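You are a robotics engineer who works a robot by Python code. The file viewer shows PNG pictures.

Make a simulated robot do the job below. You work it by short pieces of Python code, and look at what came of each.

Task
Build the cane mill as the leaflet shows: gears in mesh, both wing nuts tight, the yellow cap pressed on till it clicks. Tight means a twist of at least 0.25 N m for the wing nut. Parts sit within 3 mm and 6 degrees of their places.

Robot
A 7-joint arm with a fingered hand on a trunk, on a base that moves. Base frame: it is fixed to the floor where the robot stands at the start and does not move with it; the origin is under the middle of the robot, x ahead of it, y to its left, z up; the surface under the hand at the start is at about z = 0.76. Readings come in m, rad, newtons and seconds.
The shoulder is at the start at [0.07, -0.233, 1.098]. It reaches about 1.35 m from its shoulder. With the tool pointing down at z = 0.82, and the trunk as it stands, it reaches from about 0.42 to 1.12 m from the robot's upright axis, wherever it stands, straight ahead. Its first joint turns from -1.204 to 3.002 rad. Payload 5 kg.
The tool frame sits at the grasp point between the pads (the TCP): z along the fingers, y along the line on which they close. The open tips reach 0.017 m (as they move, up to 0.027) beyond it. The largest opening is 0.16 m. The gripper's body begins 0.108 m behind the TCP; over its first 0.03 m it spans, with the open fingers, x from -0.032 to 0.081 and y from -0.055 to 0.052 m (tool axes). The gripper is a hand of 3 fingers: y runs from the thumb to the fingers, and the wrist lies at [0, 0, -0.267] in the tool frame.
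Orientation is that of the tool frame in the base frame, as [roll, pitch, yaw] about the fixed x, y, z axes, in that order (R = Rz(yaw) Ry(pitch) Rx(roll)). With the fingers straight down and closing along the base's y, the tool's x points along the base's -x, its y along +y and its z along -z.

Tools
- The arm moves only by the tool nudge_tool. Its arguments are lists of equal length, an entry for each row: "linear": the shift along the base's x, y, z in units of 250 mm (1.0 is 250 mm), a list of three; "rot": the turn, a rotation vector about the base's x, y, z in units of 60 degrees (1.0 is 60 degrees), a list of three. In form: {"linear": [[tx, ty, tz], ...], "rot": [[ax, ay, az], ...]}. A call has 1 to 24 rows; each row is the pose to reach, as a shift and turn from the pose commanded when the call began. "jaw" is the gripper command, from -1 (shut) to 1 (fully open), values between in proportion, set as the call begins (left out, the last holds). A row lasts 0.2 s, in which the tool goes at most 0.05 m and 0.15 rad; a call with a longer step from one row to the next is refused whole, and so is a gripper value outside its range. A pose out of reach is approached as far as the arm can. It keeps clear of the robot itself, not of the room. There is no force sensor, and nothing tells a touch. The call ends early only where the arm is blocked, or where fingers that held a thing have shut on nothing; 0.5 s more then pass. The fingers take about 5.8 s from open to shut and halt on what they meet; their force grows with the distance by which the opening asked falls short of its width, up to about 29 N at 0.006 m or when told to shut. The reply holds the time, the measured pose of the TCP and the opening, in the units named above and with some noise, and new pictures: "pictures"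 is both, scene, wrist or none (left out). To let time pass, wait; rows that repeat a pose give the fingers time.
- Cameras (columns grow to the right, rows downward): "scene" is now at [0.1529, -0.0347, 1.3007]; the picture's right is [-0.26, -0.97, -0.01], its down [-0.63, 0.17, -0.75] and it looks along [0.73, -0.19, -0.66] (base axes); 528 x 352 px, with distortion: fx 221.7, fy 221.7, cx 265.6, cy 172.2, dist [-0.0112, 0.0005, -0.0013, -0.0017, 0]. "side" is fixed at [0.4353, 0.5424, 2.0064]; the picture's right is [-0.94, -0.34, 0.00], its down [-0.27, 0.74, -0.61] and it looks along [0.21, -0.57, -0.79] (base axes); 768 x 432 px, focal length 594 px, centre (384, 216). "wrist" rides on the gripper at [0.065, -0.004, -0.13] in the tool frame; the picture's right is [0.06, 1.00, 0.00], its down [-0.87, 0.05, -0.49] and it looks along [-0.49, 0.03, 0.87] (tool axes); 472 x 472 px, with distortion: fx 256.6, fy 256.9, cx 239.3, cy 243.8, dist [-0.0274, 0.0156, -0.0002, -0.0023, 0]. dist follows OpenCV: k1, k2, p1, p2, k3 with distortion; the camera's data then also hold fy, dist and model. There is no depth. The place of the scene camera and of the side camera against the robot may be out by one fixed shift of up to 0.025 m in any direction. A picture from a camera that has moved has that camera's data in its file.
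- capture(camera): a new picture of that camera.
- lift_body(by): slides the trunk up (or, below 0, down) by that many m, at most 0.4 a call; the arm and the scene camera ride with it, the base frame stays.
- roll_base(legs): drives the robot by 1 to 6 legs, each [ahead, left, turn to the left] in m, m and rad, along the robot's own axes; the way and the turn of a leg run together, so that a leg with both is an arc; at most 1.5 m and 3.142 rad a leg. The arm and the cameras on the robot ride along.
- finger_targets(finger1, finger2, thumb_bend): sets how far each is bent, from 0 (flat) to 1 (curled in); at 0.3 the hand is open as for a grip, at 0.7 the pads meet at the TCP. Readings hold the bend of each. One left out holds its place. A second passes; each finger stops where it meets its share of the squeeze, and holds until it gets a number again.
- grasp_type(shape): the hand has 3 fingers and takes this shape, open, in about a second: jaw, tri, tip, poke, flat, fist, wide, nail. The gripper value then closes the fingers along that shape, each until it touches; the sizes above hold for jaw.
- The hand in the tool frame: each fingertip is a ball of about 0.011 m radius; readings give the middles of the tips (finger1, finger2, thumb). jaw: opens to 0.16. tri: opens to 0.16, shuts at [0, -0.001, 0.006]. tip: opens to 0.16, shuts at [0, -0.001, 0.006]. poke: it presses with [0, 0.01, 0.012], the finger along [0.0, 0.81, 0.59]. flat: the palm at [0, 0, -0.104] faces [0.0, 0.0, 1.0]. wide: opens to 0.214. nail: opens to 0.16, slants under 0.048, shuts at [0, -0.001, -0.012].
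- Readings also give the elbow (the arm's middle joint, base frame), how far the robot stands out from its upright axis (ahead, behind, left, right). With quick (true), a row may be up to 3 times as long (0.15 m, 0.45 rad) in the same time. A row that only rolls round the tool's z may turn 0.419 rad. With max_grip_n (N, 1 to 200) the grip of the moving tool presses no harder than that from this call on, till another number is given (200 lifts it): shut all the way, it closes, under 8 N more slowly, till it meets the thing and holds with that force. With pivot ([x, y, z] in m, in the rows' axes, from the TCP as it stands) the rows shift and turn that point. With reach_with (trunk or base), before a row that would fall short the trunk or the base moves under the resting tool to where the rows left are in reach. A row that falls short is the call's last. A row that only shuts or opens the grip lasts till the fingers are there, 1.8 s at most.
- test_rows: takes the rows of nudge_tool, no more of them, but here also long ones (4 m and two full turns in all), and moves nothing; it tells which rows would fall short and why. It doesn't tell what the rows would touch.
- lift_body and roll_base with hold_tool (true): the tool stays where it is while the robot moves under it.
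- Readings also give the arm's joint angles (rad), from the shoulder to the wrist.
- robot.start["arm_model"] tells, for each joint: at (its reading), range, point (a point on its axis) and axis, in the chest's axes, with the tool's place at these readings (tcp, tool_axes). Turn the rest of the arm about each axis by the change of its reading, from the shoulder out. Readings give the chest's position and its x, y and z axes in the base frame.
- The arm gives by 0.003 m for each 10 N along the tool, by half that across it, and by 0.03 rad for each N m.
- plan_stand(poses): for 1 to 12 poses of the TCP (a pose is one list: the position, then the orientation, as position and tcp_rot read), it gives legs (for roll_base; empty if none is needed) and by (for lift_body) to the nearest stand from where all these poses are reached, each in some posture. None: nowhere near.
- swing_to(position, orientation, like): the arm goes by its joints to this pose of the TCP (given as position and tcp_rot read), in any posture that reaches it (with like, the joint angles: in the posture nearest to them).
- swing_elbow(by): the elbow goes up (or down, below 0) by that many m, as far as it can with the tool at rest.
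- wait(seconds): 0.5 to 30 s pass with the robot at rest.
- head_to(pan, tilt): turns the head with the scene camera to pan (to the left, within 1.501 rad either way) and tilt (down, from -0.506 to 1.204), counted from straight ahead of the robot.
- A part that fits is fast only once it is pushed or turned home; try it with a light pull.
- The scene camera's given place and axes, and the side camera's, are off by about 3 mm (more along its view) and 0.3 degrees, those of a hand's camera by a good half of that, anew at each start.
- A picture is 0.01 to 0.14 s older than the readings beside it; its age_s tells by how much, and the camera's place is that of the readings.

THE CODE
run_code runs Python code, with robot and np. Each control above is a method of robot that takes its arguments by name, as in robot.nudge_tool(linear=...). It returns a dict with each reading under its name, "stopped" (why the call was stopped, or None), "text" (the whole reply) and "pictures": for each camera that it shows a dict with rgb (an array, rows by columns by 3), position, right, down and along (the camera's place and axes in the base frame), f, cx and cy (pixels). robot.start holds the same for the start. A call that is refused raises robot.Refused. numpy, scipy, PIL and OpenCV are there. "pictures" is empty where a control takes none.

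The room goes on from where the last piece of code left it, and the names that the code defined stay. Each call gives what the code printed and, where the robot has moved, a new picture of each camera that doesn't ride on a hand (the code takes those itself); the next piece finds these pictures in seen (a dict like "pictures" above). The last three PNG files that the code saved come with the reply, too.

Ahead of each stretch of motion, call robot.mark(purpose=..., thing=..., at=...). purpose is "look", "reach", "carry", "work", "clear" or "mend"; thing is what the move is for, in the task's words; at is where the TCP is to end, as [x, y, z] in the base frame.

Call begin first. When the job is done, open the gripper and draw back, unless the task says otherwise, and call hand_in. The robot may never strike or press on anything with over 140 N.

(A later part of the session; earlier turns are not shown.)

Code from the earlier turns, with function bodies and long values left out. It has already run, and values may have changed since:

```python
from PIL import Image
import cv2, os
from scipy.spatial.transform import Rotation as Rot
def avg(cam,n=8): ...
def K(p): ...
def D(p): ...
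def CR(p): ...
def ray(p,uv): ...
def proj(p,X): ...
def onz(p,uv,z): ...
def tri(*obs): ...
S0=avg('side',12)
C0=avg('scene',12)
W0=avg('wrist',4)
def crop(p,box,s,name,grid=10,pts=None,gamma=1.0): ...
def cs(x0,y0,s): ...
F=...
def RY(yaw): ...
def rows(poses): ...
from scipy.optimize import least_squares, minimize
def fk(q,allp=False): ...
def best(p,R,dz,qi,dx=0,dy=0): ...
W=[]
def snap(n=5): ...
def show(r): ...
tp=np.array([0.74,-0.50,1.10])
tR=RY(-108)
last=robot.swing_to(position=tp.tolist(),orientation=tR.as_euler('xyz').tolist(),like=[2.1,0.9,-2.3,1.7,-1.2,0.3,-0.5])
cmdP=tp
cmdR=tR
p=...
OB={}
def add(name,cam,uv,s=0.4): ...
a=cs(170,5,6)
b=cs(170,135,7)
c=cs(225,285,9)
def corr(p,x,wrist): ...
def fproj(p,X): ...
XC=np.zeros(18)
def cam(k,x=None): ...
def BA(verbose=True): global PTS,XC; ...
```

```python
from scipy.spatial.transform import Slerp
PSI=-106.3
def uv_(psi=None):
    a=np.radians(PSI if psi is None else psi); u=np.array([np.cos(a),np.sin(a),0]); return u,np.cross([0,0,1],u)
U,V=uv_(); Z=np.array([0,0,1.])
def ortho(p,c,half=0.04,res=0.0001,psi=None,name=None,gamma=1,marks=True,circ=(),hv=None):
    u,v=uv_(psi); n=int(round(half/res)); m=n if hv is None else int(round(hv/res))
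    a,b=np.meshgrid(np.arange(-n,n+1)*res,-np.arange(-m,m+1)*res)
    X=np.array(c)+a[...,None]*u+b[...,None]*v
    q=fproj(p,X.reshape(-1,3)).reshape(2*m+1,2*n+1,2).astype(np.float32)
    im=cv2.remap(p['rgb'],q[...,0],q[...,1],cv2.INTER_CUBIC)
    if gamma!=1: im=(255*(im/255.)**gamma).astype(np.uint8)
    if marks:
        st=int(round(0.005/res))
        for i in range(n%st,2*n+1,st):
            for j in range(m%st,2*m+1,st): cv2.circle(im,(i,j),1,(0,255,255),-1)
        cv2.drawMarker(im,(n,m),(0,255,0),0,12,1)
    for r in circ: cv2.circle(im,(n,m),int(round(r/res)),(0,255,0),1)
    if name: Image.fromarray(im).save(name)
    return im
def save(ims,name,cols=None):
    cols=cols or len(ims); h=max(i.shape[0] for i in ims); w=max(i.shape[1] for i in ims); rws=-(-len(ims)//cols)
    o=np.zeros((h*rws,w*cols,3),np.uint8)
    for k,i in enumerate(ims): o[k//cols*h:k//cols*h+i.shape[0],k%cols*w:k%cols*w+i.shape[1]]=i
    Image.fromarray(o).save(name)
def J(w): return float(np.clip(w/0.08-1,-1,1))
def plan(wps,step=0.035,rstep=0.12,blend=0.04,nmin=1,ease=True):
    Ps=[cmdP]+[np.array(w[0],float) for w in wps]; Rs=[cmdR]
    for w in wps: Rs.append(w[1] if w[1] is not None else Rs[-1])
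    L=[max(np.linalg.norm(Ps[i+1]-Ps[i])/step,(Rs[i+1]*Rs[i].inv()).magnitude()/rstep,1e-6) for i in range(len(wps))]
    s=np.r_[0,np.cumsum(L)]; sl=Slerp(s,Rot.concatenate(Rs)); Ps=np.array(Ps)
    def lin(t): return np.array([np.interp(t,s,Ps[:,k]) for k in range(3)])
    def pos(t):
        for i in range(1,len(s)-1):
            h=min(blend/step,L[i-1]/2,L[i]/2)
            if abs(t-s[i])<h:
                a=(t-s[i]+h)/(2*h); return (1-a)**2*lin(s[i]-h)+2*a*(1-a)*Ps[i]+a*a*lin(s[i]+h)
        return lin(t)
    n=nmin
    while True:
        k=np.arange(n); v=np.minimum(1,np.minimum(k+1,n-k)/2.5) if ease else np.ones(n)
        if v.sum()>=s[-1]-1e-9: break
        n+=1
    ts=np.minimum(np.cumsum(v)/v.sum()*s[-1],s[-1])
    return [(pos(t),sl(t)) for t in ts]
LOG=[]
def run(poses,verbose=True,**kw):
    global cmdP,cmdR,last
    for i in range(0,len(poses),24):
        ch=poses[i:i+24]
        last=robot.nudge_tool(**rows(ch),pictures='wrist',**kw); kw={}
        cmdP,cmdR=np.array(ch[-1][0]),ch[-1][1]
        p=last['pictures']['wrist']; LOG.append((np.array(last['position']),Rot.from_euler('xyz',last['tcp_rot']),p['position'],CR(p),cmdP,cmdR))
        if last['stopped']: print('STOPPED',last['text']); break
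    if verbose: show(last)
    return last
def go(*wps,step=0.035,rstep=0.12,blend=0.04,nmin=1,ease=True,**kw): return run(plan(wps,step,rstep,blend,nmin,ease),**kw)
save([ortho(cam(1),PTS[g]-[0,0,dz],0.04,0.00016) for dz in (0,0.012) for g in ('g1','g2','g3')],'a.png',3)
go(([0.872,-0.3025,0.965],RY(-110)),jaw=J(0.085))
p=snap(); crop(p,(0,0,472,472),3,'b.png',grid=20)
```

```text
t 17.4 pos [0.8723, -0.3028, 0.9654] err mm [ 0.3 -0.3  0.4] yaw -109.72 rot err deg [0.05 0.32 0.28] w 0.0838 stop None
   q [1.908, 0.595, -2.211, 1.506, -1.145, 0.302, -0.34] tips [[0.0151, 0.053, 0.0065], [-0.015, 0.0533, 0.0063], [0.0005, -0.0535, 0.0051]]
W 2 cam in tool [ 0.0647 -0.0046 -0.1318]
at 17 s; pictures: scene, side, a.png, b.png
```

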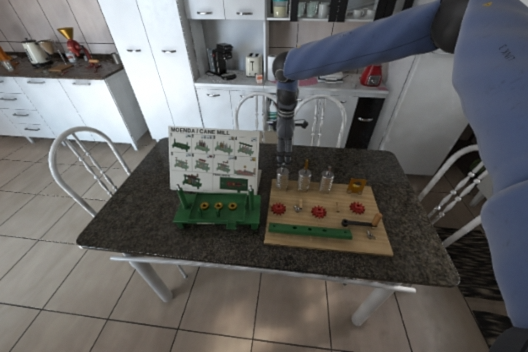

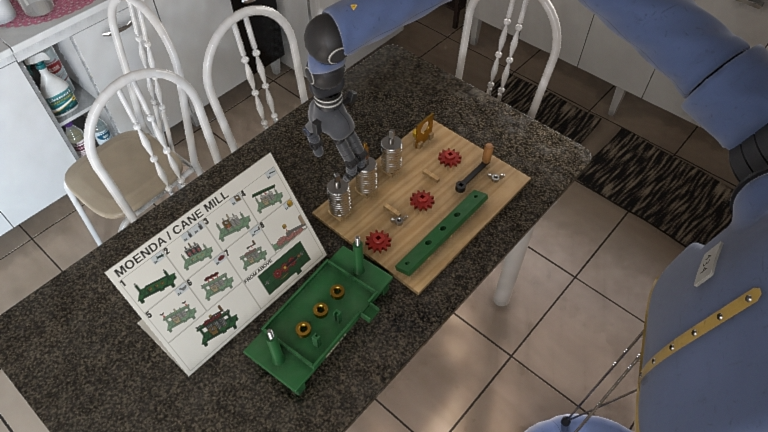

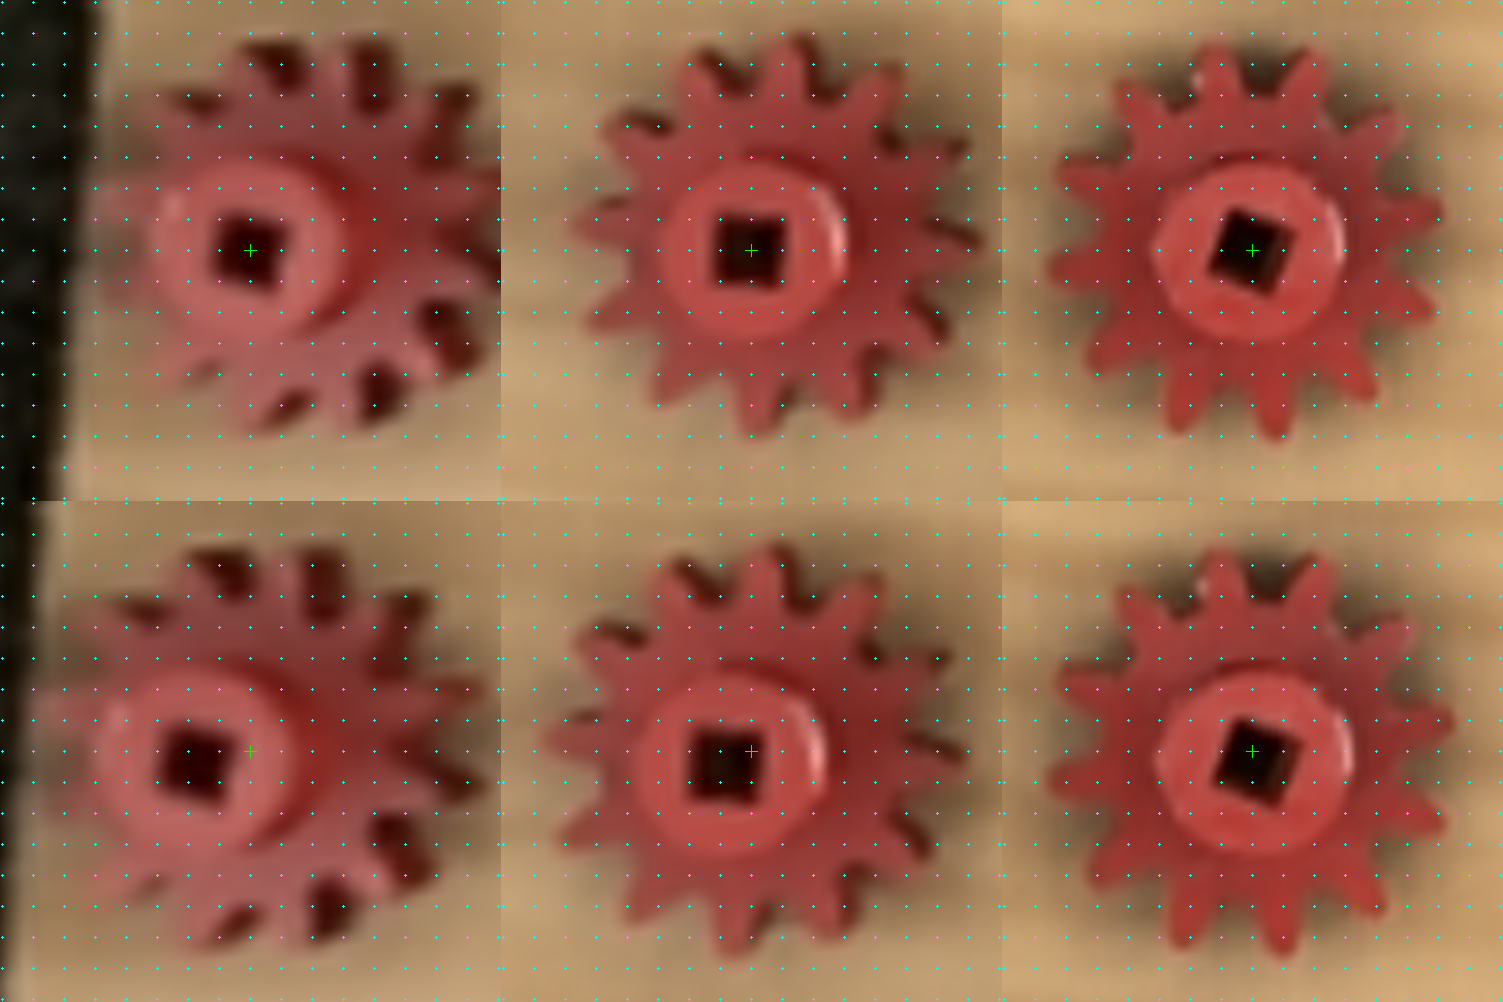

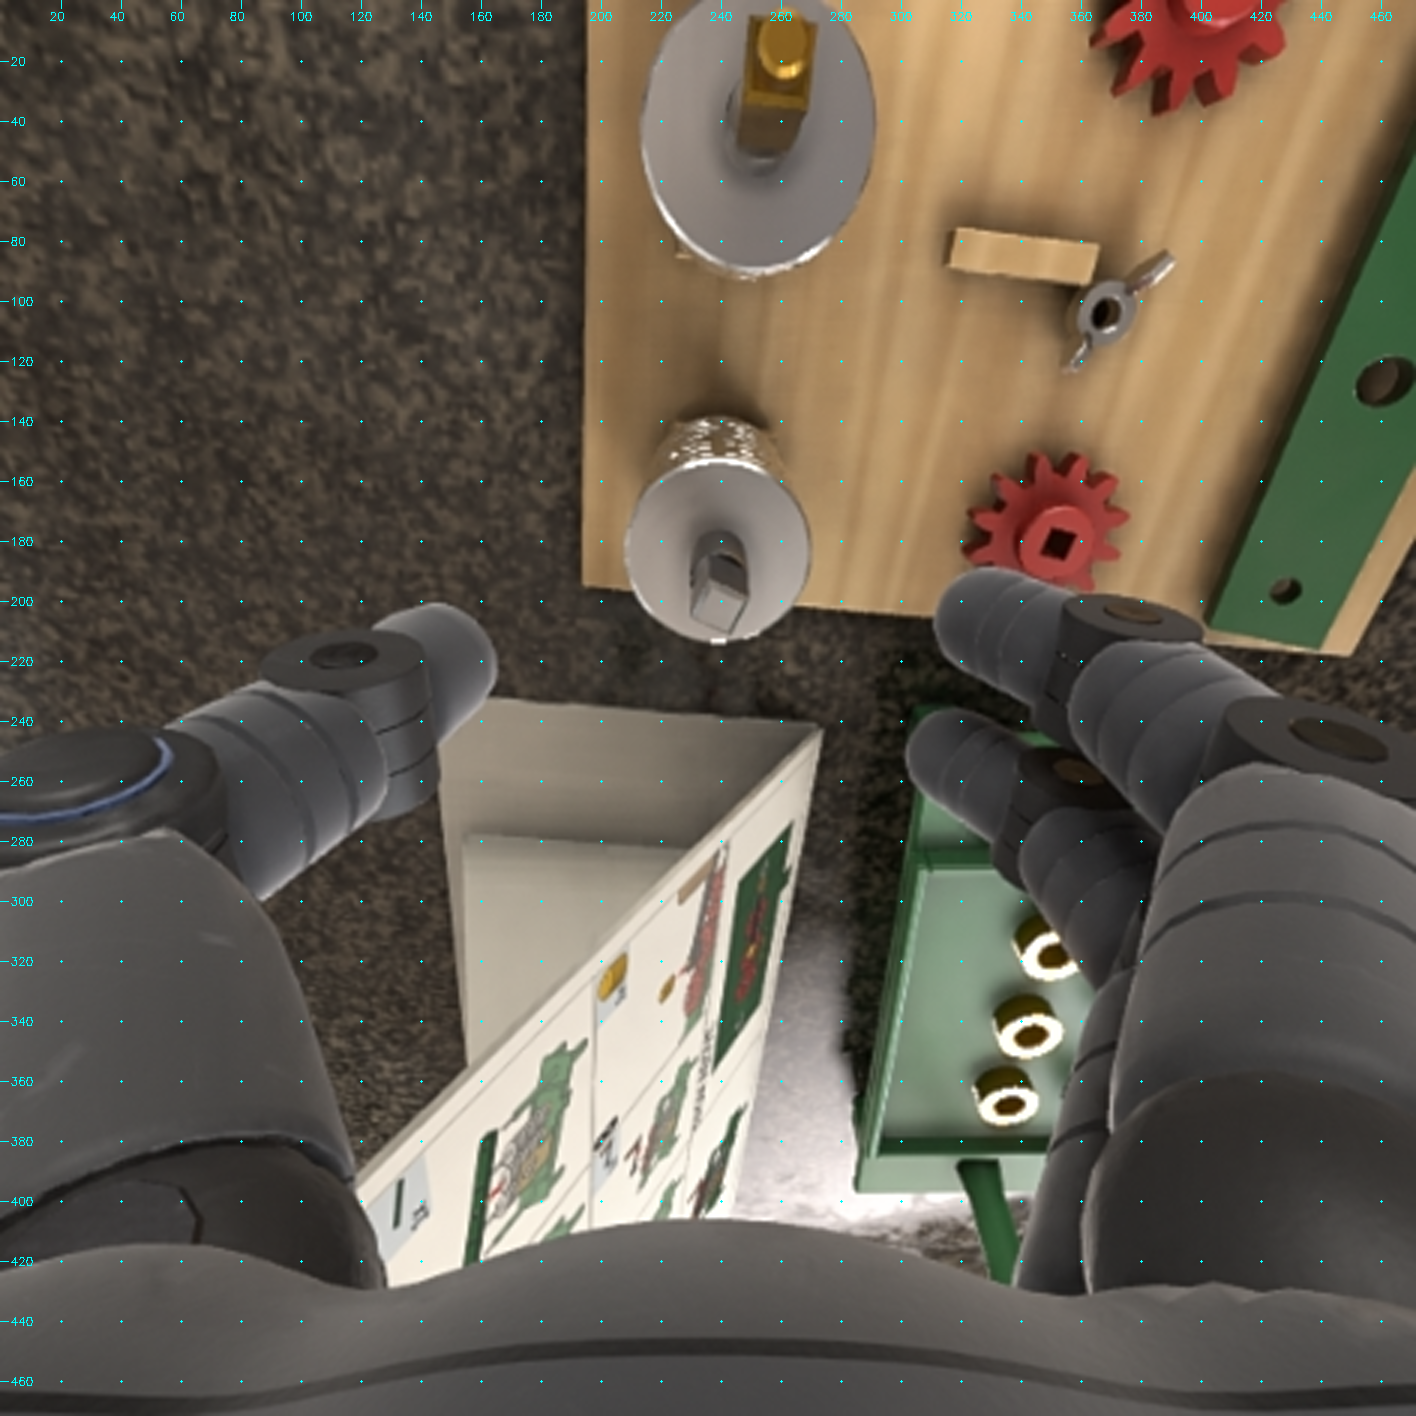

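```python
from scipy.ndimage import map_coordinates, gaussian_filter1d
def samp(p,X):
    q=fproj(p,X.reshape(-1,3)); im=(p['rgb']/255.)**GAM
    return np.stack([map_coordinates(im[...,k],[q[:,1],q[:,0]],order=3,mode='nearest') for k in range(3)],-1).reshape(X.shape[:-1]+(3,))
GAM=1.0
def fitcirc(p,c,r,band=0.002,angs=None,fixr=False,it=3,sign=0):
    c=np.array(c,float); A=np.radians(np.arange(0,360,5) if angs is None else np.array(angs))
    d=np.cos(A)[:,None]*U+np.sin(A)[:,None]*V
    for k in range(it):
        t=np.linspace(-band,band,61); X=c+d[:,None]*(r+t)[None,:,None]
        G=np.gradient(samp(p,X),axis=1); g=np.linalg.norm(G,axis=2) if sign==0 else sign*G.sum(2)
        j=g.argmax(1); ok=(j>1)&(j<59); E=X[np.arange(len(A)),j][ok]
        f=lambda x:(np.linalg.norm(E[:,:2]-x[:2],axis=1)-(r if fixr else x[2]))*1e3
        s=least_squares(f,[c[0],c[1],r],loss='cauchy',f_scale=0.2,x_scale=1e-3); c[:2]=s.x[:2]; r=r if fixr else s.x[2]
    return c,r,np.median(abs(s.fun)),int(ok.sum())
def meas(name,k,r,band=0.002,c=None,s=0.25,**kw):
    c,r,e,n=fitcirc(cam(k),PTS[name] if c is None else c,r,band,**kw); print(name,k,c,'r %.2f e %.2f n %d'%(r*1e3,e,n)); add(name,k,fproj(cam(k),c)[0],s); return c,r
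ims=[]
for n,k,r,kw in [('r1',2,.026,{}),('r2',2,.026,dict(angs=range(60,300,5))),('r1',1,.026,{}),('r2',1,.026,{}),('r3',1,.026,{}),('h1',2,.005,{}),('h2',2,.008,{}),('n1',2,.010,{}),('b1',2,.015,dict(angs=list(range(60,300,5)))),('b2',2,.015,dict(angs=list(range(60,300,5)))),('h5',1,.005,{}),('h4',1,.008,{})]:
    c,r=meas(n,k,r,0.003,**kw); ims.append(ortho(cam(k),c,0.032,0.00018,circ=[r]))
save(ims,'a.png',4)
crop(W[2],(200,0,400,225),6,'b.png')
```

```text
r1 2 [ 0.8736 -0.3003  0.8737] r 27.17 e 0.18 n 71
r2 2 [ 0.836  -0.394   0.8737] r 27.66 e 0.10 n 48
r1 1 [ 0.8722 -0.3017  0.8737] r 27.37 e 0.31 n 68
r2 1 [ 0.8346 -0.395   0.8737] r 27.48 e 0.25 n 72
r3 1 [ 0.7989 -0.4875  0.874 ] r 26.77 e 0.29 n 71
h1 2 [ 0.6535 -0.1968  0.7913] r 6.36 e 0.38 n 72
h2 2 [ 0.625  -0.2722  0.7917] r 8.63 e 0.42 n 61
n1 2 [ 0.7178 -0.3212  0.7802] r 10.58 e 0.19 n 69
b1 2 [0.8057 0.0615 0.8266] r 16.65 e 0.25 n 48
b2 2 [0.7891 0.0054 0.8264] r 16.87 e 0.19 n 48
h5 1 [ 0.5524 -0.4553  0.7921] r 5.53 e 0.21 n 72
h4 1 [ 0.5816 -0.381   0.7921] r 8.83 e 0.30 n 72
at 17 s; pictures: a.png, b.png
```

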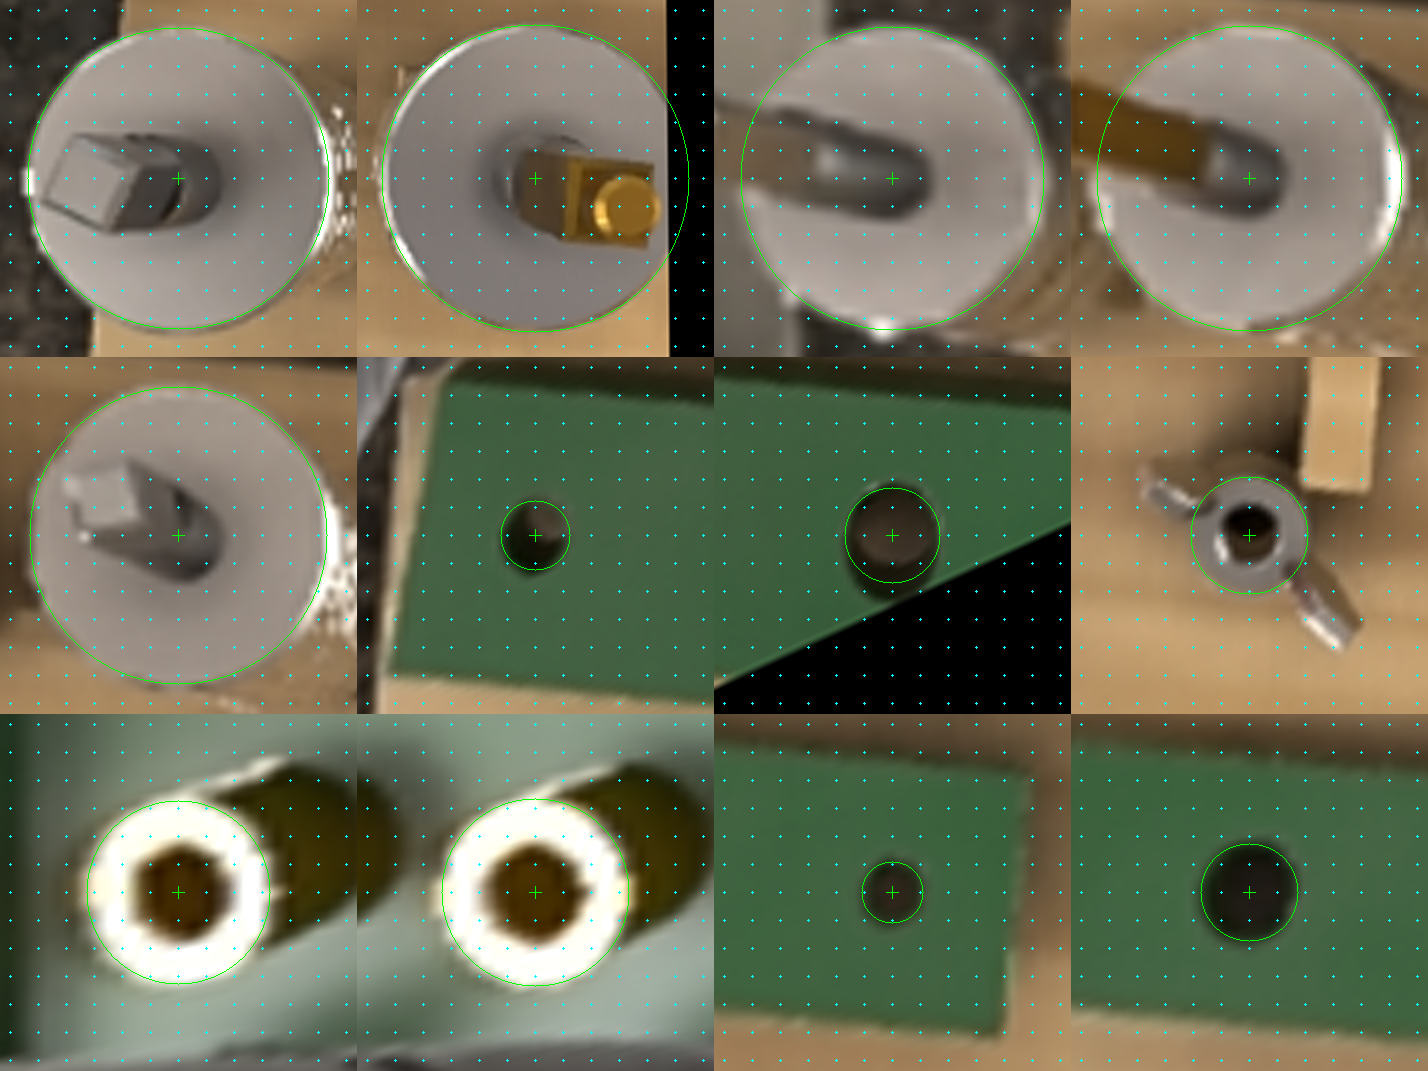

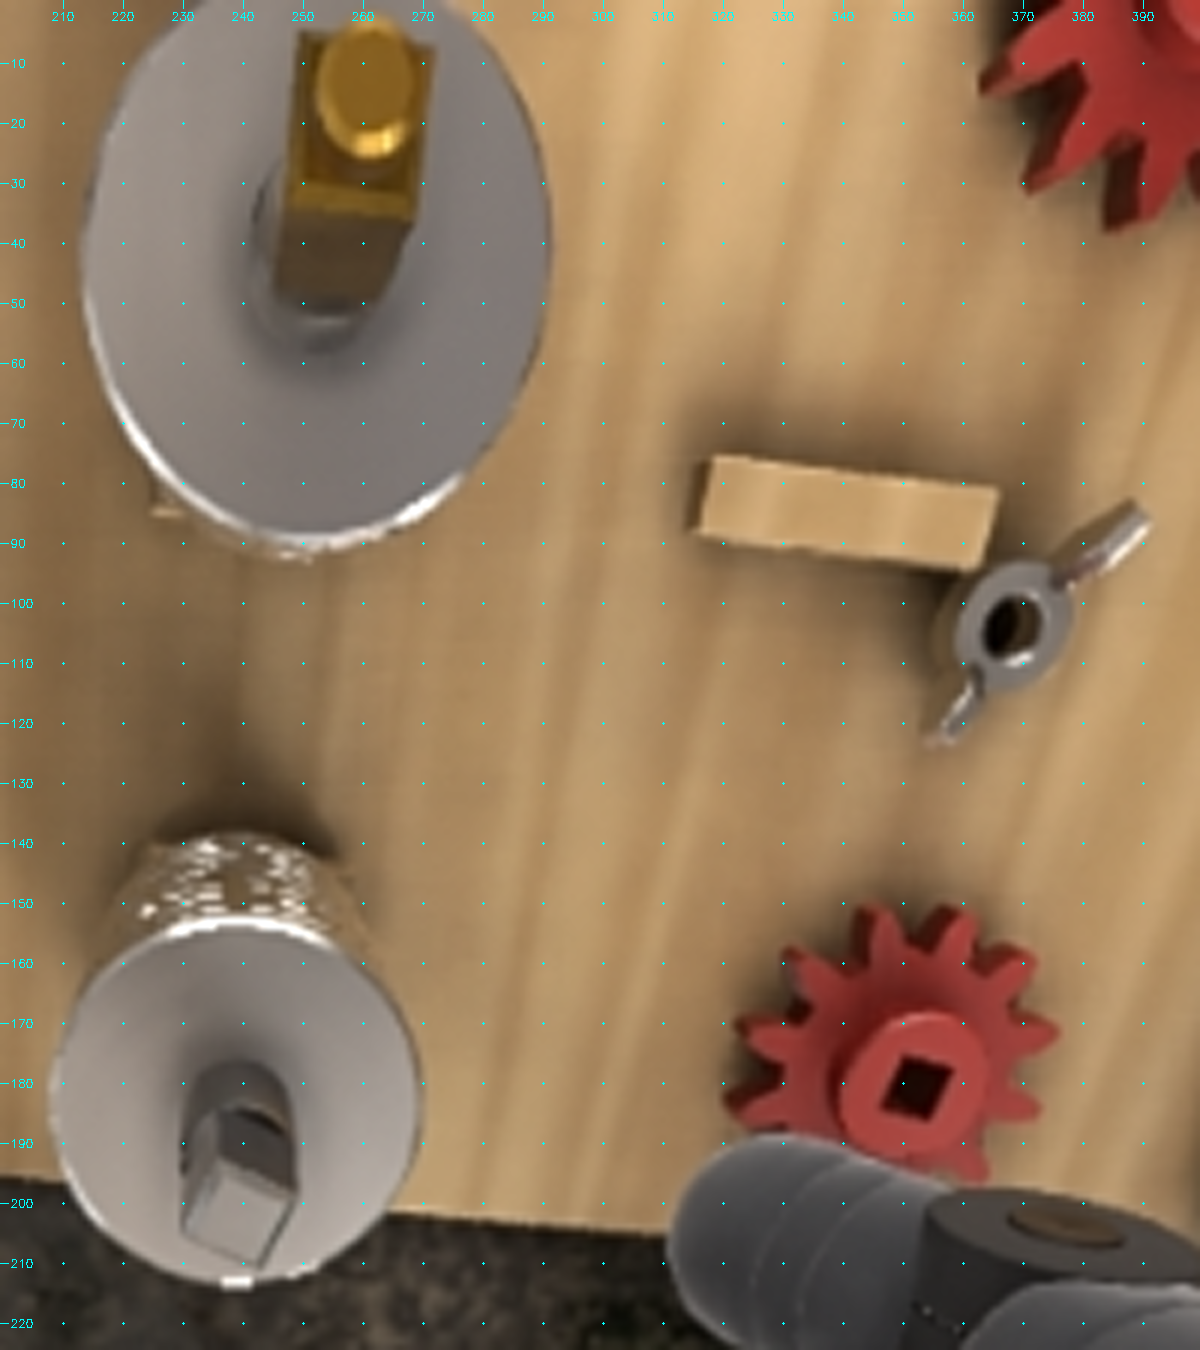

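```python
a=cs(200,0,6)
OB['h2'].pop(2)
add('g1',2,a(916,1088),.25); add('r1t',2,a(237,1215),.3); add('r2t',2,a(367,80),.4); add('bdBL',2,(583/3-.5,585/3-.5),.5); add('bdFL',2,(1351/3-.5,656/3-.5),.5)
BA(['r1','r2','r3','r1t','r2t','b1','b2','b3','sR','sL','pR','bdBL','bdFL','g1','h1','n1'])
def fkw(r):
    p,R=fk(np.array(r['joint angles'])); C=np.array(r['chest axes']).T; return C@p+r['chest position'],Rot.from_matrix(C@R)
for p in W:
    fp,fR=fkw(p['r']); print('read',p['P'],'fk',fp,'cam in read',p['R'].inv().apply(p['position']-p['P']),(p['R'].inv()*Rot.from_matrix(CR(p))).as_rotvec(),'cam in fk',fR.inv().apply(p['position']-fp),(fR.inv()*Rot.from_matrix(CR(p))).as_rotvec())
print(LOG[-1][2],W[2]['position'],LOG[-1][3],CR(W[2]))
for (P_,R_),p in zip([(tp,tR),(cmdP,cmdR)],W[1:]): print('cam in cmd',R_.inv().apply(p['position']-P_),(R_.inv()*Rot.from_matrix(CR(p))).as_rotvec())
p=robot.capture(camera='wrist')['pictures']['wrist']; print(p['position'],CR(p))
save([ortho(cam(2),PTS['r1t'],0.012,0.00004),ortho(cam(1),PTS['r3t'],0.012,0.00004),ortho(cam(2),PTS['r2t']-[0,0,.012],0.012,0.00004)],'a.png')
```

```text
cam [[ 0.0011  0.0002 -0.0004 -0.0034 -0.0007 -0.0018]
 [-0.0047  0.0103  0.0049 -0.004  -0.0001  0.0032]
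 [-0.0017  0.0118  0.0104 -0.0026  0.0001  0.0041]] sd [0.0011 0.0012 0.0018 0.0015 0.0014 0.0019]
bdFL [ 0.6057 -0.1417  0.7673] [0.001  0.0009 0.0024] {'S': 0.5, 'C': 0.4, 1: 0.7, 2: 0.8}
bdBL [ 0.9422 -0.2745  0.7693] [0.0011 0.001  0.0027] {'S': 0.2, 'C': 0.8, 1: 0.3, 2: 0.2}
g1 [ 0.7454 -0.2442  0.7917] [0.0008 0.0007 0.0023] {'S': 0.1, 'C': 0.1, 1: 0.1, 2: 0.0}
n1 [ 0.7178 -0.3215  0.7804] [0.0007 0.0005 0.0023] {'S': 0.2, 'C': 0.5, 1: 0.2, 2: 0.0}
h1 [ 0.6539 -0.1976  0.7921] [0.0008 0.0007 0.0023] {'S': 0.2, 'C': 0.3, 1: 0.3, 2: 0.1}
r1 [ 0.8729 -0.3008  0.8738] [0.0009 0.0008 0.0023] {'S': 0.6, 'C': 0.3, 1: 0.2, 2: 0.1}
r2 [ 0.8353 -0.3945  0.8732] [0.0008 0.0006 0.0021] {'S': 0.4, 'C': 0.4, 1: 0.3, 2: 0.1}
r3 [ 0.7987 -0.4876  0.8745] [0.0009 0.0007 0.0025] {'S': 0.1, 'C': 0.2, 1: 0.0}
r1t [ 0.8724 -0.3012  0.9183] [0.0009 0.0009 0.0023] {'S': 0.2, 'C': 0.4, 1: 0.2, 2: 0.0}
r2t [ 0.8351 -0.3949  0.9475] [0.0009 0.0007 0.0021] {'S': 0.3, 'C': 0.6, 1: 0.3, 2: 0.1}
b1 [0.8054 0.06   0.8284] [0.001  0.0014 0.0023] {'S': 0.2, 'C': 0.4, 1: 0.2, 2: 0.0}
b2 [0.7889 0.004  0.828 ] [0.001  0.0013 0.0023] {'S': 0.2, 'C': 0.2, 1: 0.2, 2: 0.1}
b3 [ 0.7731 -0.0516  0.8271] [0.0012 0.0012 0.0025] {'S': 0.1, 'C': 0.1, 1: 0.1}
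sL [0.8273 0.136  0.9446] [0.0019 0.0017 0.0032] {'S': 0.0, 'C': 0.0}
sR [ 0.7491 -0.1278  0.9451] [0.0011 0.0012 0.0023] {'S': 0.3, 'C': 0.5, 1: 0.3}
pR [ 0.749  -0.1272  0.9196] [0.0018 0.0018 0.0032] {'S': 0.0, 'C': 0.1}
read [ 0.5587 -0.7826  1.0554] fk [ 0.557  -0.7748  1.062 ] cam in read [ 0.0652 -0.0034 -0.1299] [-0.4139 -0.389   1.4708] cam in fk [ 0.0627 -0.0122 -0.1235] [-0.4159 -0.3788  1.4727]
read [ 0.7397 -0.4993  1.1005] fk [ 0.7384 -0.4962  1.1059] cam in read [ 0.0661 -0.0037 -0.1305] [-0.4122 -0.3883  1.4746] cam in fk [ 0.0692 -0.0067 -0.1247] [-0.4196 -0.3882  1.472 ]
read [ 0.8723 -0.3028  0.9654] fk [ 0.8699 -0.2982  0.9715] cam in read [ 0.0647 -0.0046 -0.1318] [-0.411  -0.3868  1.4718] cam in fk [ 0.0689 -0.0091 -0.1252] [-0.4196 -0.387   1.4721]
[ 0.8555 -0.3654  1.0972] [ 0.8555 -0.3654  1.0972] [[-0.9606  0.2443  0.132 ]
 [ 0.2776  0.8365  0.4725]
 [ 0.005   0.4905 -0.8714]] [[-0.9606  0.2443  0.132 ]
 [ 0.2776  0.8365  0.4725]
 [ 0.005   0.4905 -0.8714]]
cam in cmd [ 0.0656 -0.0034 -0.131 ] [-0.4135 -0.3872  1.475 ]
cam in cmd [ 0.0647 -0.006  -0.1322] [-0.4153 -0.3807  1.4686]
[ 0.8555 -0.3654  1.0972] [[-0.9606  0.2443  0.132 ]
 [ 0.2776  0.8365  0.4725]
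 [ 0.005   0.4905 -0.8714]]
at 17 s; pictures: a.png
```

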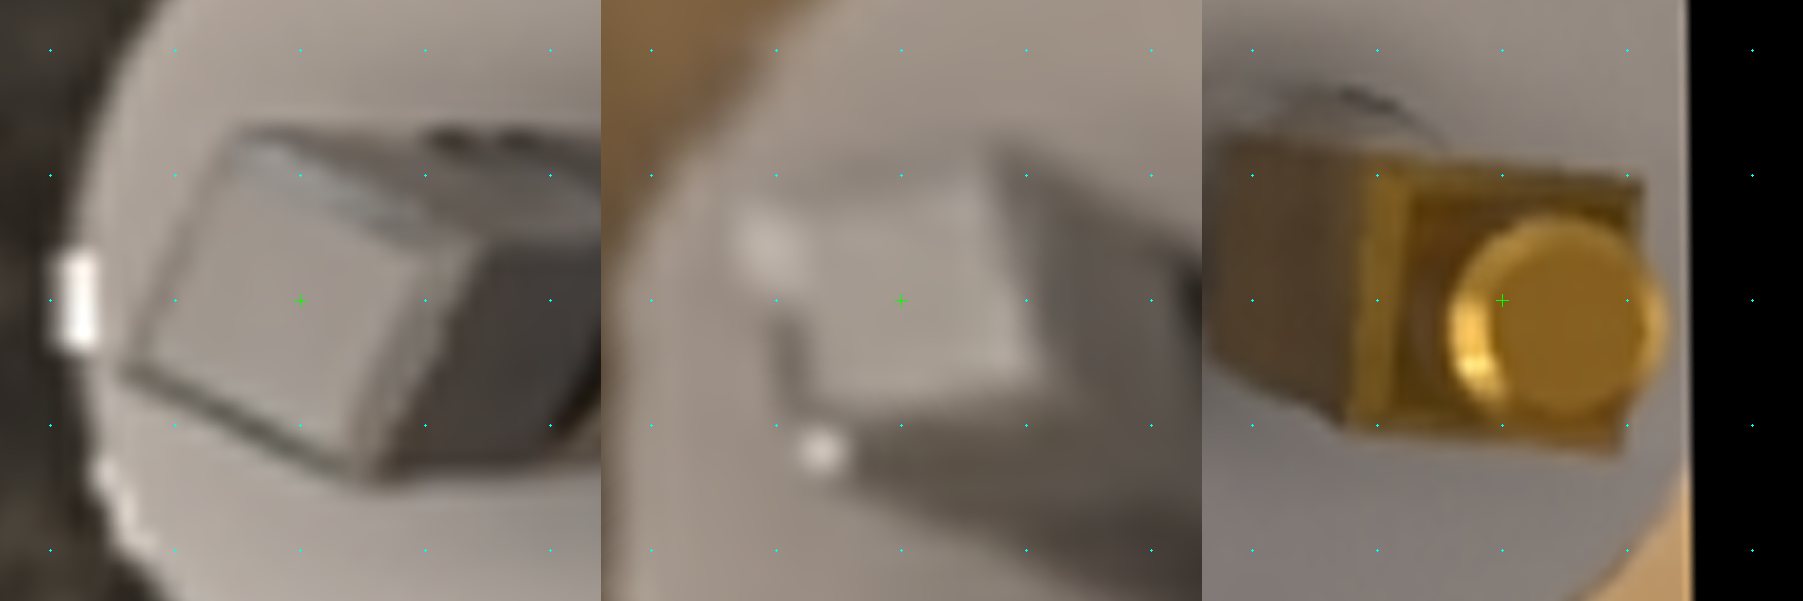

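```python
MP=np.array([0.0652,-0.0039,-0.1303]); MR=Rot.from_rotvec([-0.4124,-0.388,1.4724])
def tool(p=None):
    if p is None: pos,R=LOG[-1][2],LOG[-1][3]
    else: pos,R=p['position'],CR(p)
    Rt=Rot.from_matrix(R)*MR.inv(); return pos-Rt.apply(MP),Rt
def uvz(d): return np.array([np.dot(d,U),np.dot(d,V),d[2]])
def show(r):
    P_,R_=tool()
    print('t',r['t'],'tool',P_,'err uvz mm',(uvz(P_-cmdP)*1e3).round(1),'(read',(uvz(np.array(r['position'])-cmdP)*1e3).round(1),') yaw %.2f'%np.degrees(R_.as_euler('xyz')[2]),'rot err uvz',uvz(np.degrees((R_*cmdR.inv()).as_rotvec())).round(2),'w',r['grip_width'],'stop',r['stopped'])
    print('   q',r['joint angles'],'tips',r['fingertips'])
R=RY(-116.3); g=PTS['r1']-R.apply([0,0.0013,0]); g[2]=0.860
robot.mark(purpose='reach',thing='first side roller',at=g.tolist())
go((g,R),step=0.03,jaw=J(0.072))
p=snap()
c,r=meas('r1',3,.027,.003)
print(tool(p)[1].inv().apply(c-tool(p)[0]))
crop(p,(0,0,472,472),2,'a.png',grid=20)
```

```text
t 19.0 tool [ 0.8747 -0.3006  0.8603] err uvz mm [-0.9  0.3  0.3] (read [-1.7 -0.5  1.2] ) yaw -116.41 rot err uvz [-0.36 -0.11 -0.11] w 0.0712 stop None
   q [1.731, 0.592, -2.147, 1.436, -1.108, 0.194, -0.258] tips [[0.0154, 0.0459, 0.0066], [-0.0149, 0.0461, 0.0074], [0.0002, -0.0484, 0.0051]]
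W 3 cam in tool [ 0.0657 -0.0051 -0.1295]
r1 3 [ 0.8714 -0.3013  0.8738] r 27.01 e 0.23 n 71
[ 0.0021  0.0027 -0.0134]
at 19 s; pictures: scene, side, a.png
```

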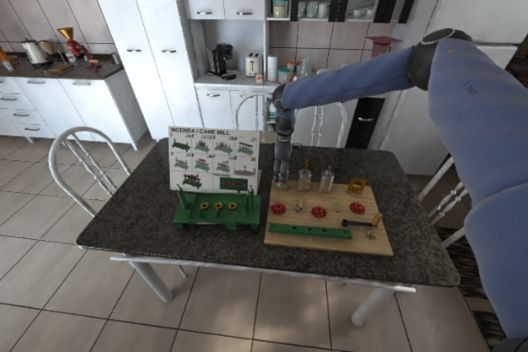

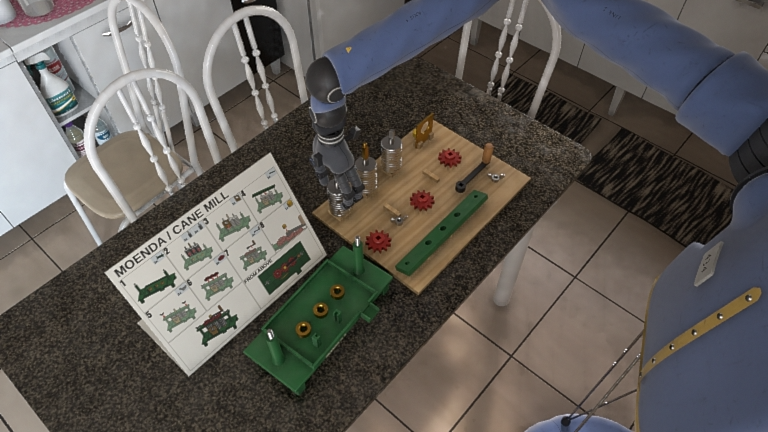

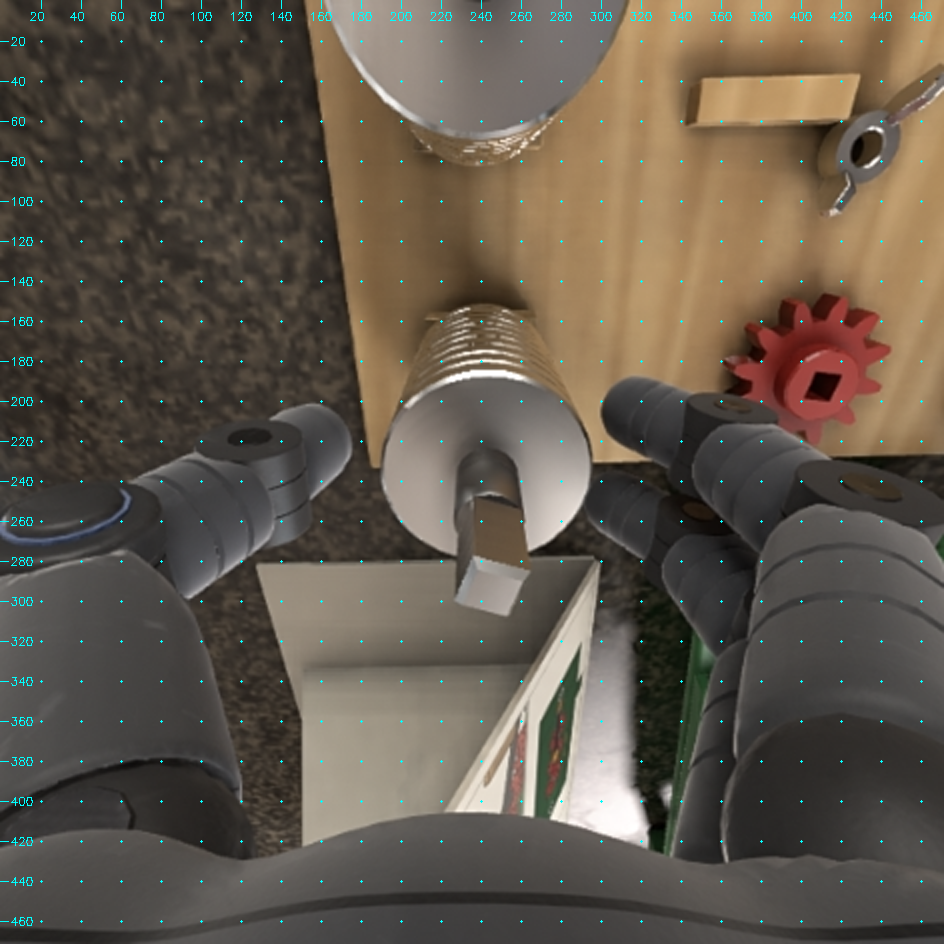

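```python
def toolcam(p,x=None):
    q=dict(p); q['position']=MP.copy(); q['right'],q['down'],q['along']=MR.as_matrix().T
    return corr(q,XC[:6] if x is None else x,1)
def sil(q,c,r,A):
    d=c-q['position']; L=np.linalg.norm(d); d=d/L; e1=q['right']-d*(d@q['right']); e1/=np.linalg.norm(e1); e2=np.cross(d,e1)
    r=np.atleast_1d(r); rr=r*L/np.sqrt(L*L-r*r)
    return c+(np.cos(A)[:,None]*e1+np.sin(A)[:,None]*e2)[:,None]*rr[None,:,None]
ims=[]
for k in (0,1,2,3):
    q=toolcam(W[k],np.zeros(6))
    for t in W[k]['r']['fingertips']:
        t=np.array(t); c=fproj(q,t)[0]
        ims.append(crop(q,(c[0]-26,c[1]-26,c[0]+26,c[1]+26),7,None,pts=fproj(q,sil(q,t,.011,np.radians(np.arange(0,360,8)))[:,0]),gamma=.7))
save(ims,'a.png',3)
```

```text
at 19 s; pictures: a.png
```

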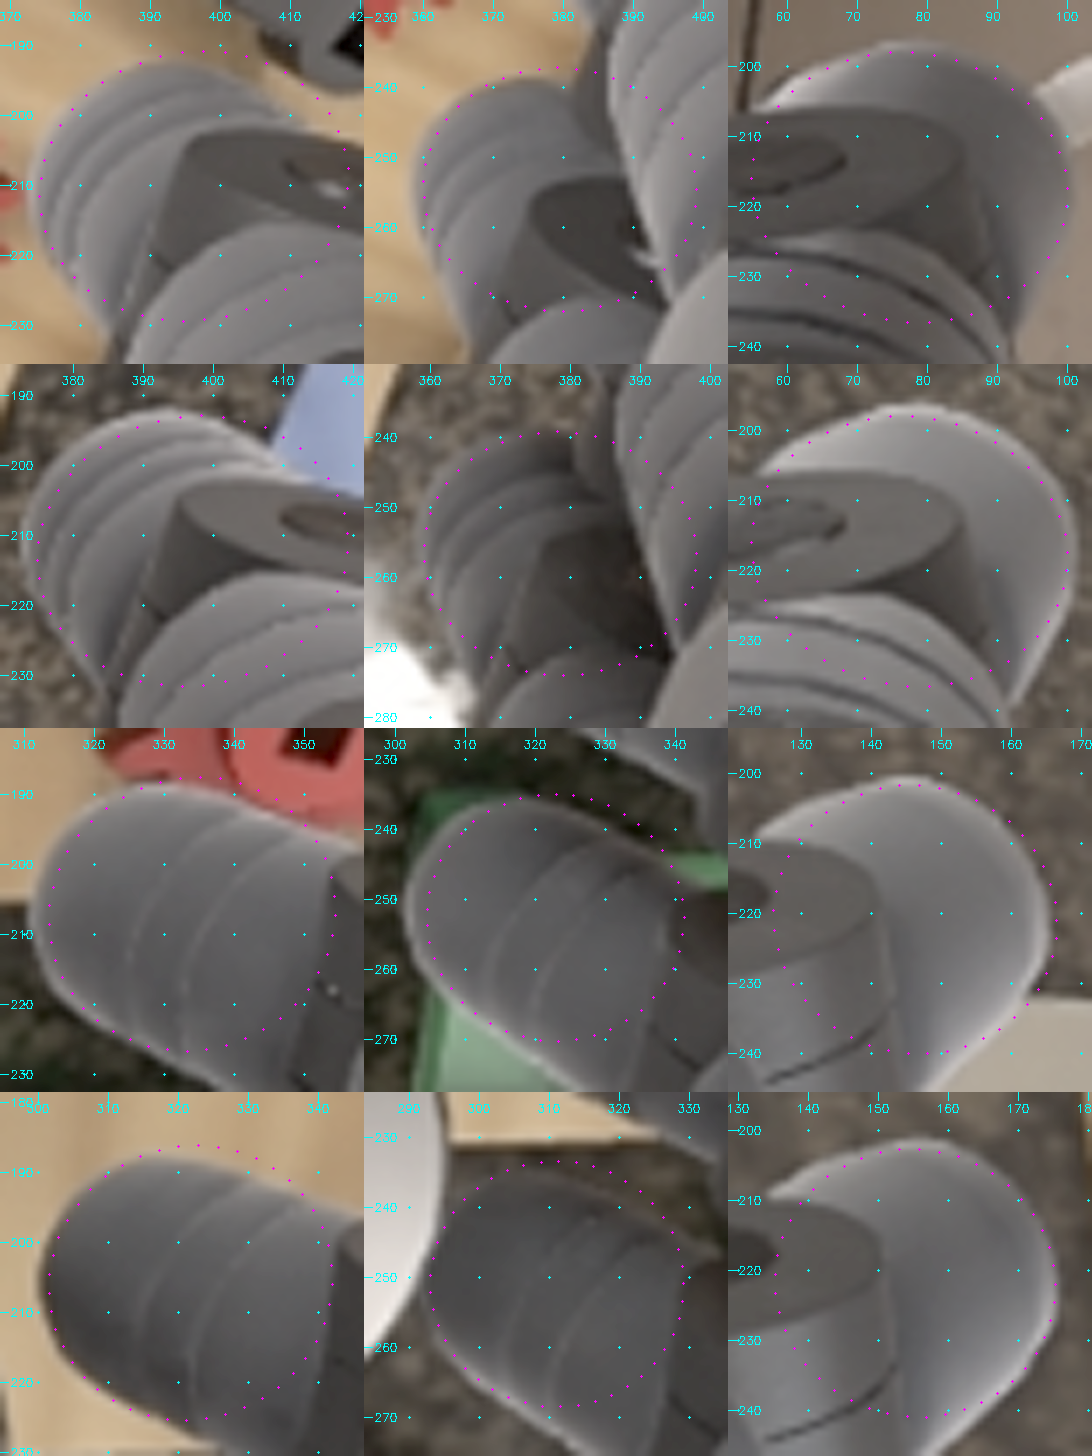

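```python
DV={}
def cam(k,x=None,dv=None):
    x=XC if x is None else x
    if k=='S': return corr(S0,x[6:12],0)
    if k=='C': return corr(C0,x[12:18],0)
    if k<0: k+=len(W)
    q=corr(W[k],x[:6],1); d=DV.get(k,np.zeros(6)) if dv is None else dv
    T=W[k]['P']; dR=Rot.from_rotvec(d[3:]).as_matrix()
    q['position']=T+d[:3]+dR@(q['position']-T); q['right'],q['down'],q['along']=(dR@CR(q)).T
    return q
def toolk(k):
    if k<0: k+=len(W)
    return tool(cam(k,np.zeros(18)))
CON=[]
SV=[.0004,.0015]
def BA(verbose=True):
    global XC,PTS
    names=[k for k in OB if len(OB[k])>=2]
    X0=np.concatenate([tri(*[(cam(c),uv) for c,(uv,s) in OB[k].items()])[0] for k in names])
    sig=np.r_[[.0015]*3,[.003]*3,[.015]*3,[.005]*3,[.015]*3,[.005]*3]
    keys=list(set(c for k in names for c in OB[k])); wk=sorted(c for c in keys if not isinstance(c,str)); o=18+6*len(wk)
    idx={c:[i for i,k in enumerate(names) if c in OB[k]] for c in keys}
    UU={c:np.array([OB[names[i]][c][0] for i in idx[c]]) for c in keys}; SG={c:np.array([OB[names[i]][c][1] for i in idx[c]]) for c in keys}
    sv=np.tile([SV[0]]*3+[SV[1]]*3,len(wk))
    def res(x):
        X=x[o:].reshape(-1,3); dv={c:x[18+6*i:24+6*i] for i,c in enumerate(wk)}; Pn=dict(zip(names,X))
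        return np.concatenate([x[:18]/sig,x[18:o]/sv]+[((fproj(cam(c,x,dv.get(c)),X[idx[c]])-UU[c])/SG[c][:,None]).ravel() for c in keys]+[np.atleast_1d(f(Pn)) for f in CON])
    r=least_squares(res,np.r_[XC,np.concatenate([DV.get(c,np.zeros(6)) for c in wk]),X0],loss='soft_l1',f_scale=2,x_scale=.001,max_nfev=15)
    XC=r.x[:18]; sd=np.sqrt(np.diag(np.linalg.inv(r.jac.T@r.jac)))
    for i,c in enumerate(wk): DV[c]=r.x[18+6*i:24+6*i]
    PTS.update({k:r.x[o+3*i:o+3+3*i] for i,k in enumerate(names)})
    print('cost',r.cost,'mount',XC[:6],'sd',sd[:6]); print({c:(DV[c]*1e3).round(1).tolist() for c in wk[-5:]})
    if verbose:
      for i,k in enumerate(names):
        if verbose is True or k in verbose: print(k,PTS[k],sd[o+3*i:o+3+3*i],{c:round(float(np.linalg.norm(fproj(cam(c),PTS[k])[0]-uv)),1) for c,(uv,s) in OB[k].items()})
def fitsq(p,c,a,ang,band=0.0015,it=3,sign=1,sides=(0,1,2,3),span=.6):
    c=np.array(c,float); ang=np.radians(ang)
    for k in range(it):
        E=[];I=[]
        for i in sides:
            n=np.cos(ang+i*np.pi/2)*U+np.sin(ang+i*np.pi/2)*V; e=np.cross(Z,n); t=np.linspace(-band,band,61); s=np.linspace(-span,span,13)*a
            X=c+s[:,None,None]*e+(a+t)[None,:,None]*n; G=np.gradient(samp(p,X),axis=1); g=np.linalg.norm(G,axis=2) if sign==0 else sign*G.sum(2)
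            E+=list(X[np.arange(13),g.argmax(1)]); I+=[i]*13
        E=np.array(E);I=np.array(I)
        def f(x):
            N=np.cos(x[3]+I*np.pi/2)[:,None]*U+np.sin(x[3]+I*np.pi/2)[:,None]*V
            return (((E[:,:2]-x[:2])*N[:,:2]).sum(1)-x[2])*1e3
        s=least_squares(f,[c[0],c[1],a,ang],loss='cauchy',f_scale=.2,x_scale=[1e-3]*3+[.1]); c[:2]=s.x[:2]; a,ang=s.x[2:]
    return c,a,np.degrees(ang),np.median(abs(s.fun))
ims=[]
for n,k,r,kw in [('r2',3,.027,dict(angs=range(110,250,5),fixr=True,s=.6)),('n1',3,.0105,{})]:
    c,r=meas(n,k,r,0.003,**kw); ims.append(ortho(cam(k),c,0.032,0.00018,circ=[r]))
for k in (2,3):
    o=fitsq(cam(k),PTS['g1'],.0055,-10,0.003); print(o); add('g1',k,fproj(cam(k),o[0])[0],.2); ims.append(ortho(cam(k),o[0],0.032,0.00018))
save(ims,'a.png')
add('bdBL',3,(371/2-.5,467/2-.5),.6)
add('blkA',2,a(713,455),.4);add('blkA',3,(702/2-.5,78/2-.5),.6);add('blkB',2,a(1000,490),.4);add('blkB',3,(860/2-.5,74/2-.5),.6)
BA(['r1','r2','r3','r1t','r2t','b1','b2','b3','sR','bdBL','bdFL','g1','h1','n1','blkA','blkB'])
P_,R_=toolk(3); print(R_.inv().apply(PTS['r1']-P_))
```

```text
r2 3 [ 0.8345 -0.3941  0.8732] r 27.00 e 0.15 n 28
n1 3 [ 0.717  -0.3223  0.7804] r 10.55 e 0.10 n 69
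(array([ 0.7452, -0.2441,  0.7917]), np.float64(0.005683493458135162), np.float64(-12.641797753931867), np.float64(0.09932912128625274))
(array([ 0.7444, -0.2449,  0.7917]), np.float64(0.005736980865552711), np.float64(-14.438713633842182), np.float64(0.08879908773579744))
cost 33.72976914727041 mount [-0.      0.0008  0.0002 -0.0007  0.0007 -0.0004] sd [0.001  0.0011 0.0014 0.0017 0.0017 0.002 ]
{0: [0.0, -0.0, -0.0, 0.3, 0.0, 0.3], 1: [0.1, -0.0, 0.2, 0.4, 0.8, 0.8], 2: [-0.5, 0.1, -0.4, -1.2, -0.6, 0.1], 3: [0.4, -0.1, 0.2, 0.6, -0.5, -1.1]}
bdFL [ 0.6055 -0.1417  0.7664] [0.0011 0.0011 0.0021] {'S': 0.5, 'C': 0.3, 1: 0.6, 2: 0.6}
bdBL [ 0.9424 -0.2748  0.7676] [0.0013 0.0012 0.0023] {'S': 0.2, 'C': 0.9, 1: 0.4, 2: 0.2, 3: 0.3}
g1 [ 0.7454 -0.2442  0.791 ] [0.001  0.0009 0.0019] {'S': 0.2, 'C': 0.0, 1: 0.1, 2: 0.0, 3: 0.0}
n1 [ 0.7178 -0.3219  0.78  ] [0.001  0.0008 0.0019] {'S': 0.3, 'C': 0.4, 1: 0.1, 2: 0.2, 3: 0.1}
h1 [ 0.6538 -0.1976  0.7912] [0.001  0.001  0.0019] {'S': 0.2, 'C': 0.3, 1: 0.2, 2: 0.0}
r1 [ 0.8731 -0.3006  0.8725] [0.001  0.001  0.0019] {'S': 0.6, 'C': 0.3, 1: 0.1, 2: 0.3, 3: 0.1}
r2 [ 0.8356 -0.3944  0.872 ] [0.001  0.0009 0.0017] {'S': 0.5, 'C': 0.4, 1: 0.2, 2: 0.2, 3: 0.5}
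r3 [ 0.799  -0.4876  0.8739] [0.0011 0.0009 0.0022] {'S': 0.0, 'C': 0.2, 1: 0.0}
r1t [ 0.8728 -0.301   0.9173] [0.001  0.0011 0.0019] {'S': 0.3, 'C': 0.4, 1: 0.2, 2: 0.0}
r2t [ 0.8355 -0.3947  0.9468] [0.001  0.0009 0.0017] {'S': 0.4, 'C': 0.6, 1: 0.2, 2: 0.1}
b1 [0.8056 0.0602 0.8265] [0.0013 0.0016 0.002 ] {'S': 0.2, 'C': 0.4, 1: 0.1, 2: 0.0}
b2 [0.7892 0.0042 0.8263] [0.0012 0.0015 0.002 ] {'S': 0.2, 'C': 0.2, 1: 0.1, 2: 0.0}
b3 [ 0.7731 -0.0514  0.8258] [0.0013 0.0014 0.0021] {'S': 0.1, 'C': 0.1, 1: 0.1}
sR [ 0.7495 -0.1276  0.9441] [0.0012 0.0014 0.0019] {'S': 0.3, 'C': 0.5, 1: 0.3}
blkA [ 0.7677 -0.3636  0.7801] [0.0019 0.0009 0.005 ] {2: 0.2, 3: 0.3}
blkB [ 0.7189 -0.3444  0.7792] [0.0019 0.0008 0.0035] {2: 0.1, 3: 0.1}
[ 0.0009  0.0018 -0.012 ]
at 19 s; pictures: a.png
```

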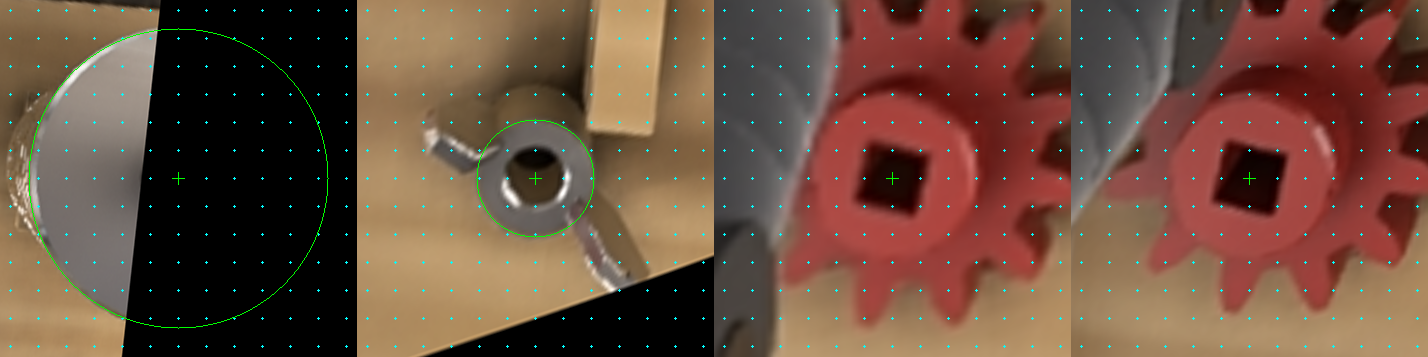

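```python
def grip(jaw,**kw): return run([(cmdP,cmdR)],jaw=jaw,**kw)
grip(-1)
p=snap()
c,r,e,n=fitcirc(cam(-1),PTS['r1'],.027,.003); P_,R_=toolk(-1); print(c,r,e,R_.inv().apply(c-P_))
save([crop(W[k],(150,130,340,330),4,None) for k in (3,4)],'a.png')
```

```text
t 21.2 tool [ 0.8739 -0.3012  0.8604] err uvz mm [-0.1 -0.2  0.4] (read [ 0.2 -0.  -1. ] ) yaw -116.47 rot err uvz [-0.36 -0.16 -0.17] w 0.0452 stop None
   q [1.731, 0.593, -2.147, 1.436, -1.108, 0.194, -0.258] tips [[0.0148, 0.0354, 0.0058], [-0.0156, 0.0317, 0.0058], [-0.0002, -0.0335, 0.0045]]
W 4 cam in tool [ 0.0646 -0.0036 -0.1319]
[ 0.8726 -0.301   0.8725] 0.027308836077848068 0.11521176306009823 [ 0.0005  0.0013 -0.0122]
at 21 s; pictures: scene, side, a.png
```

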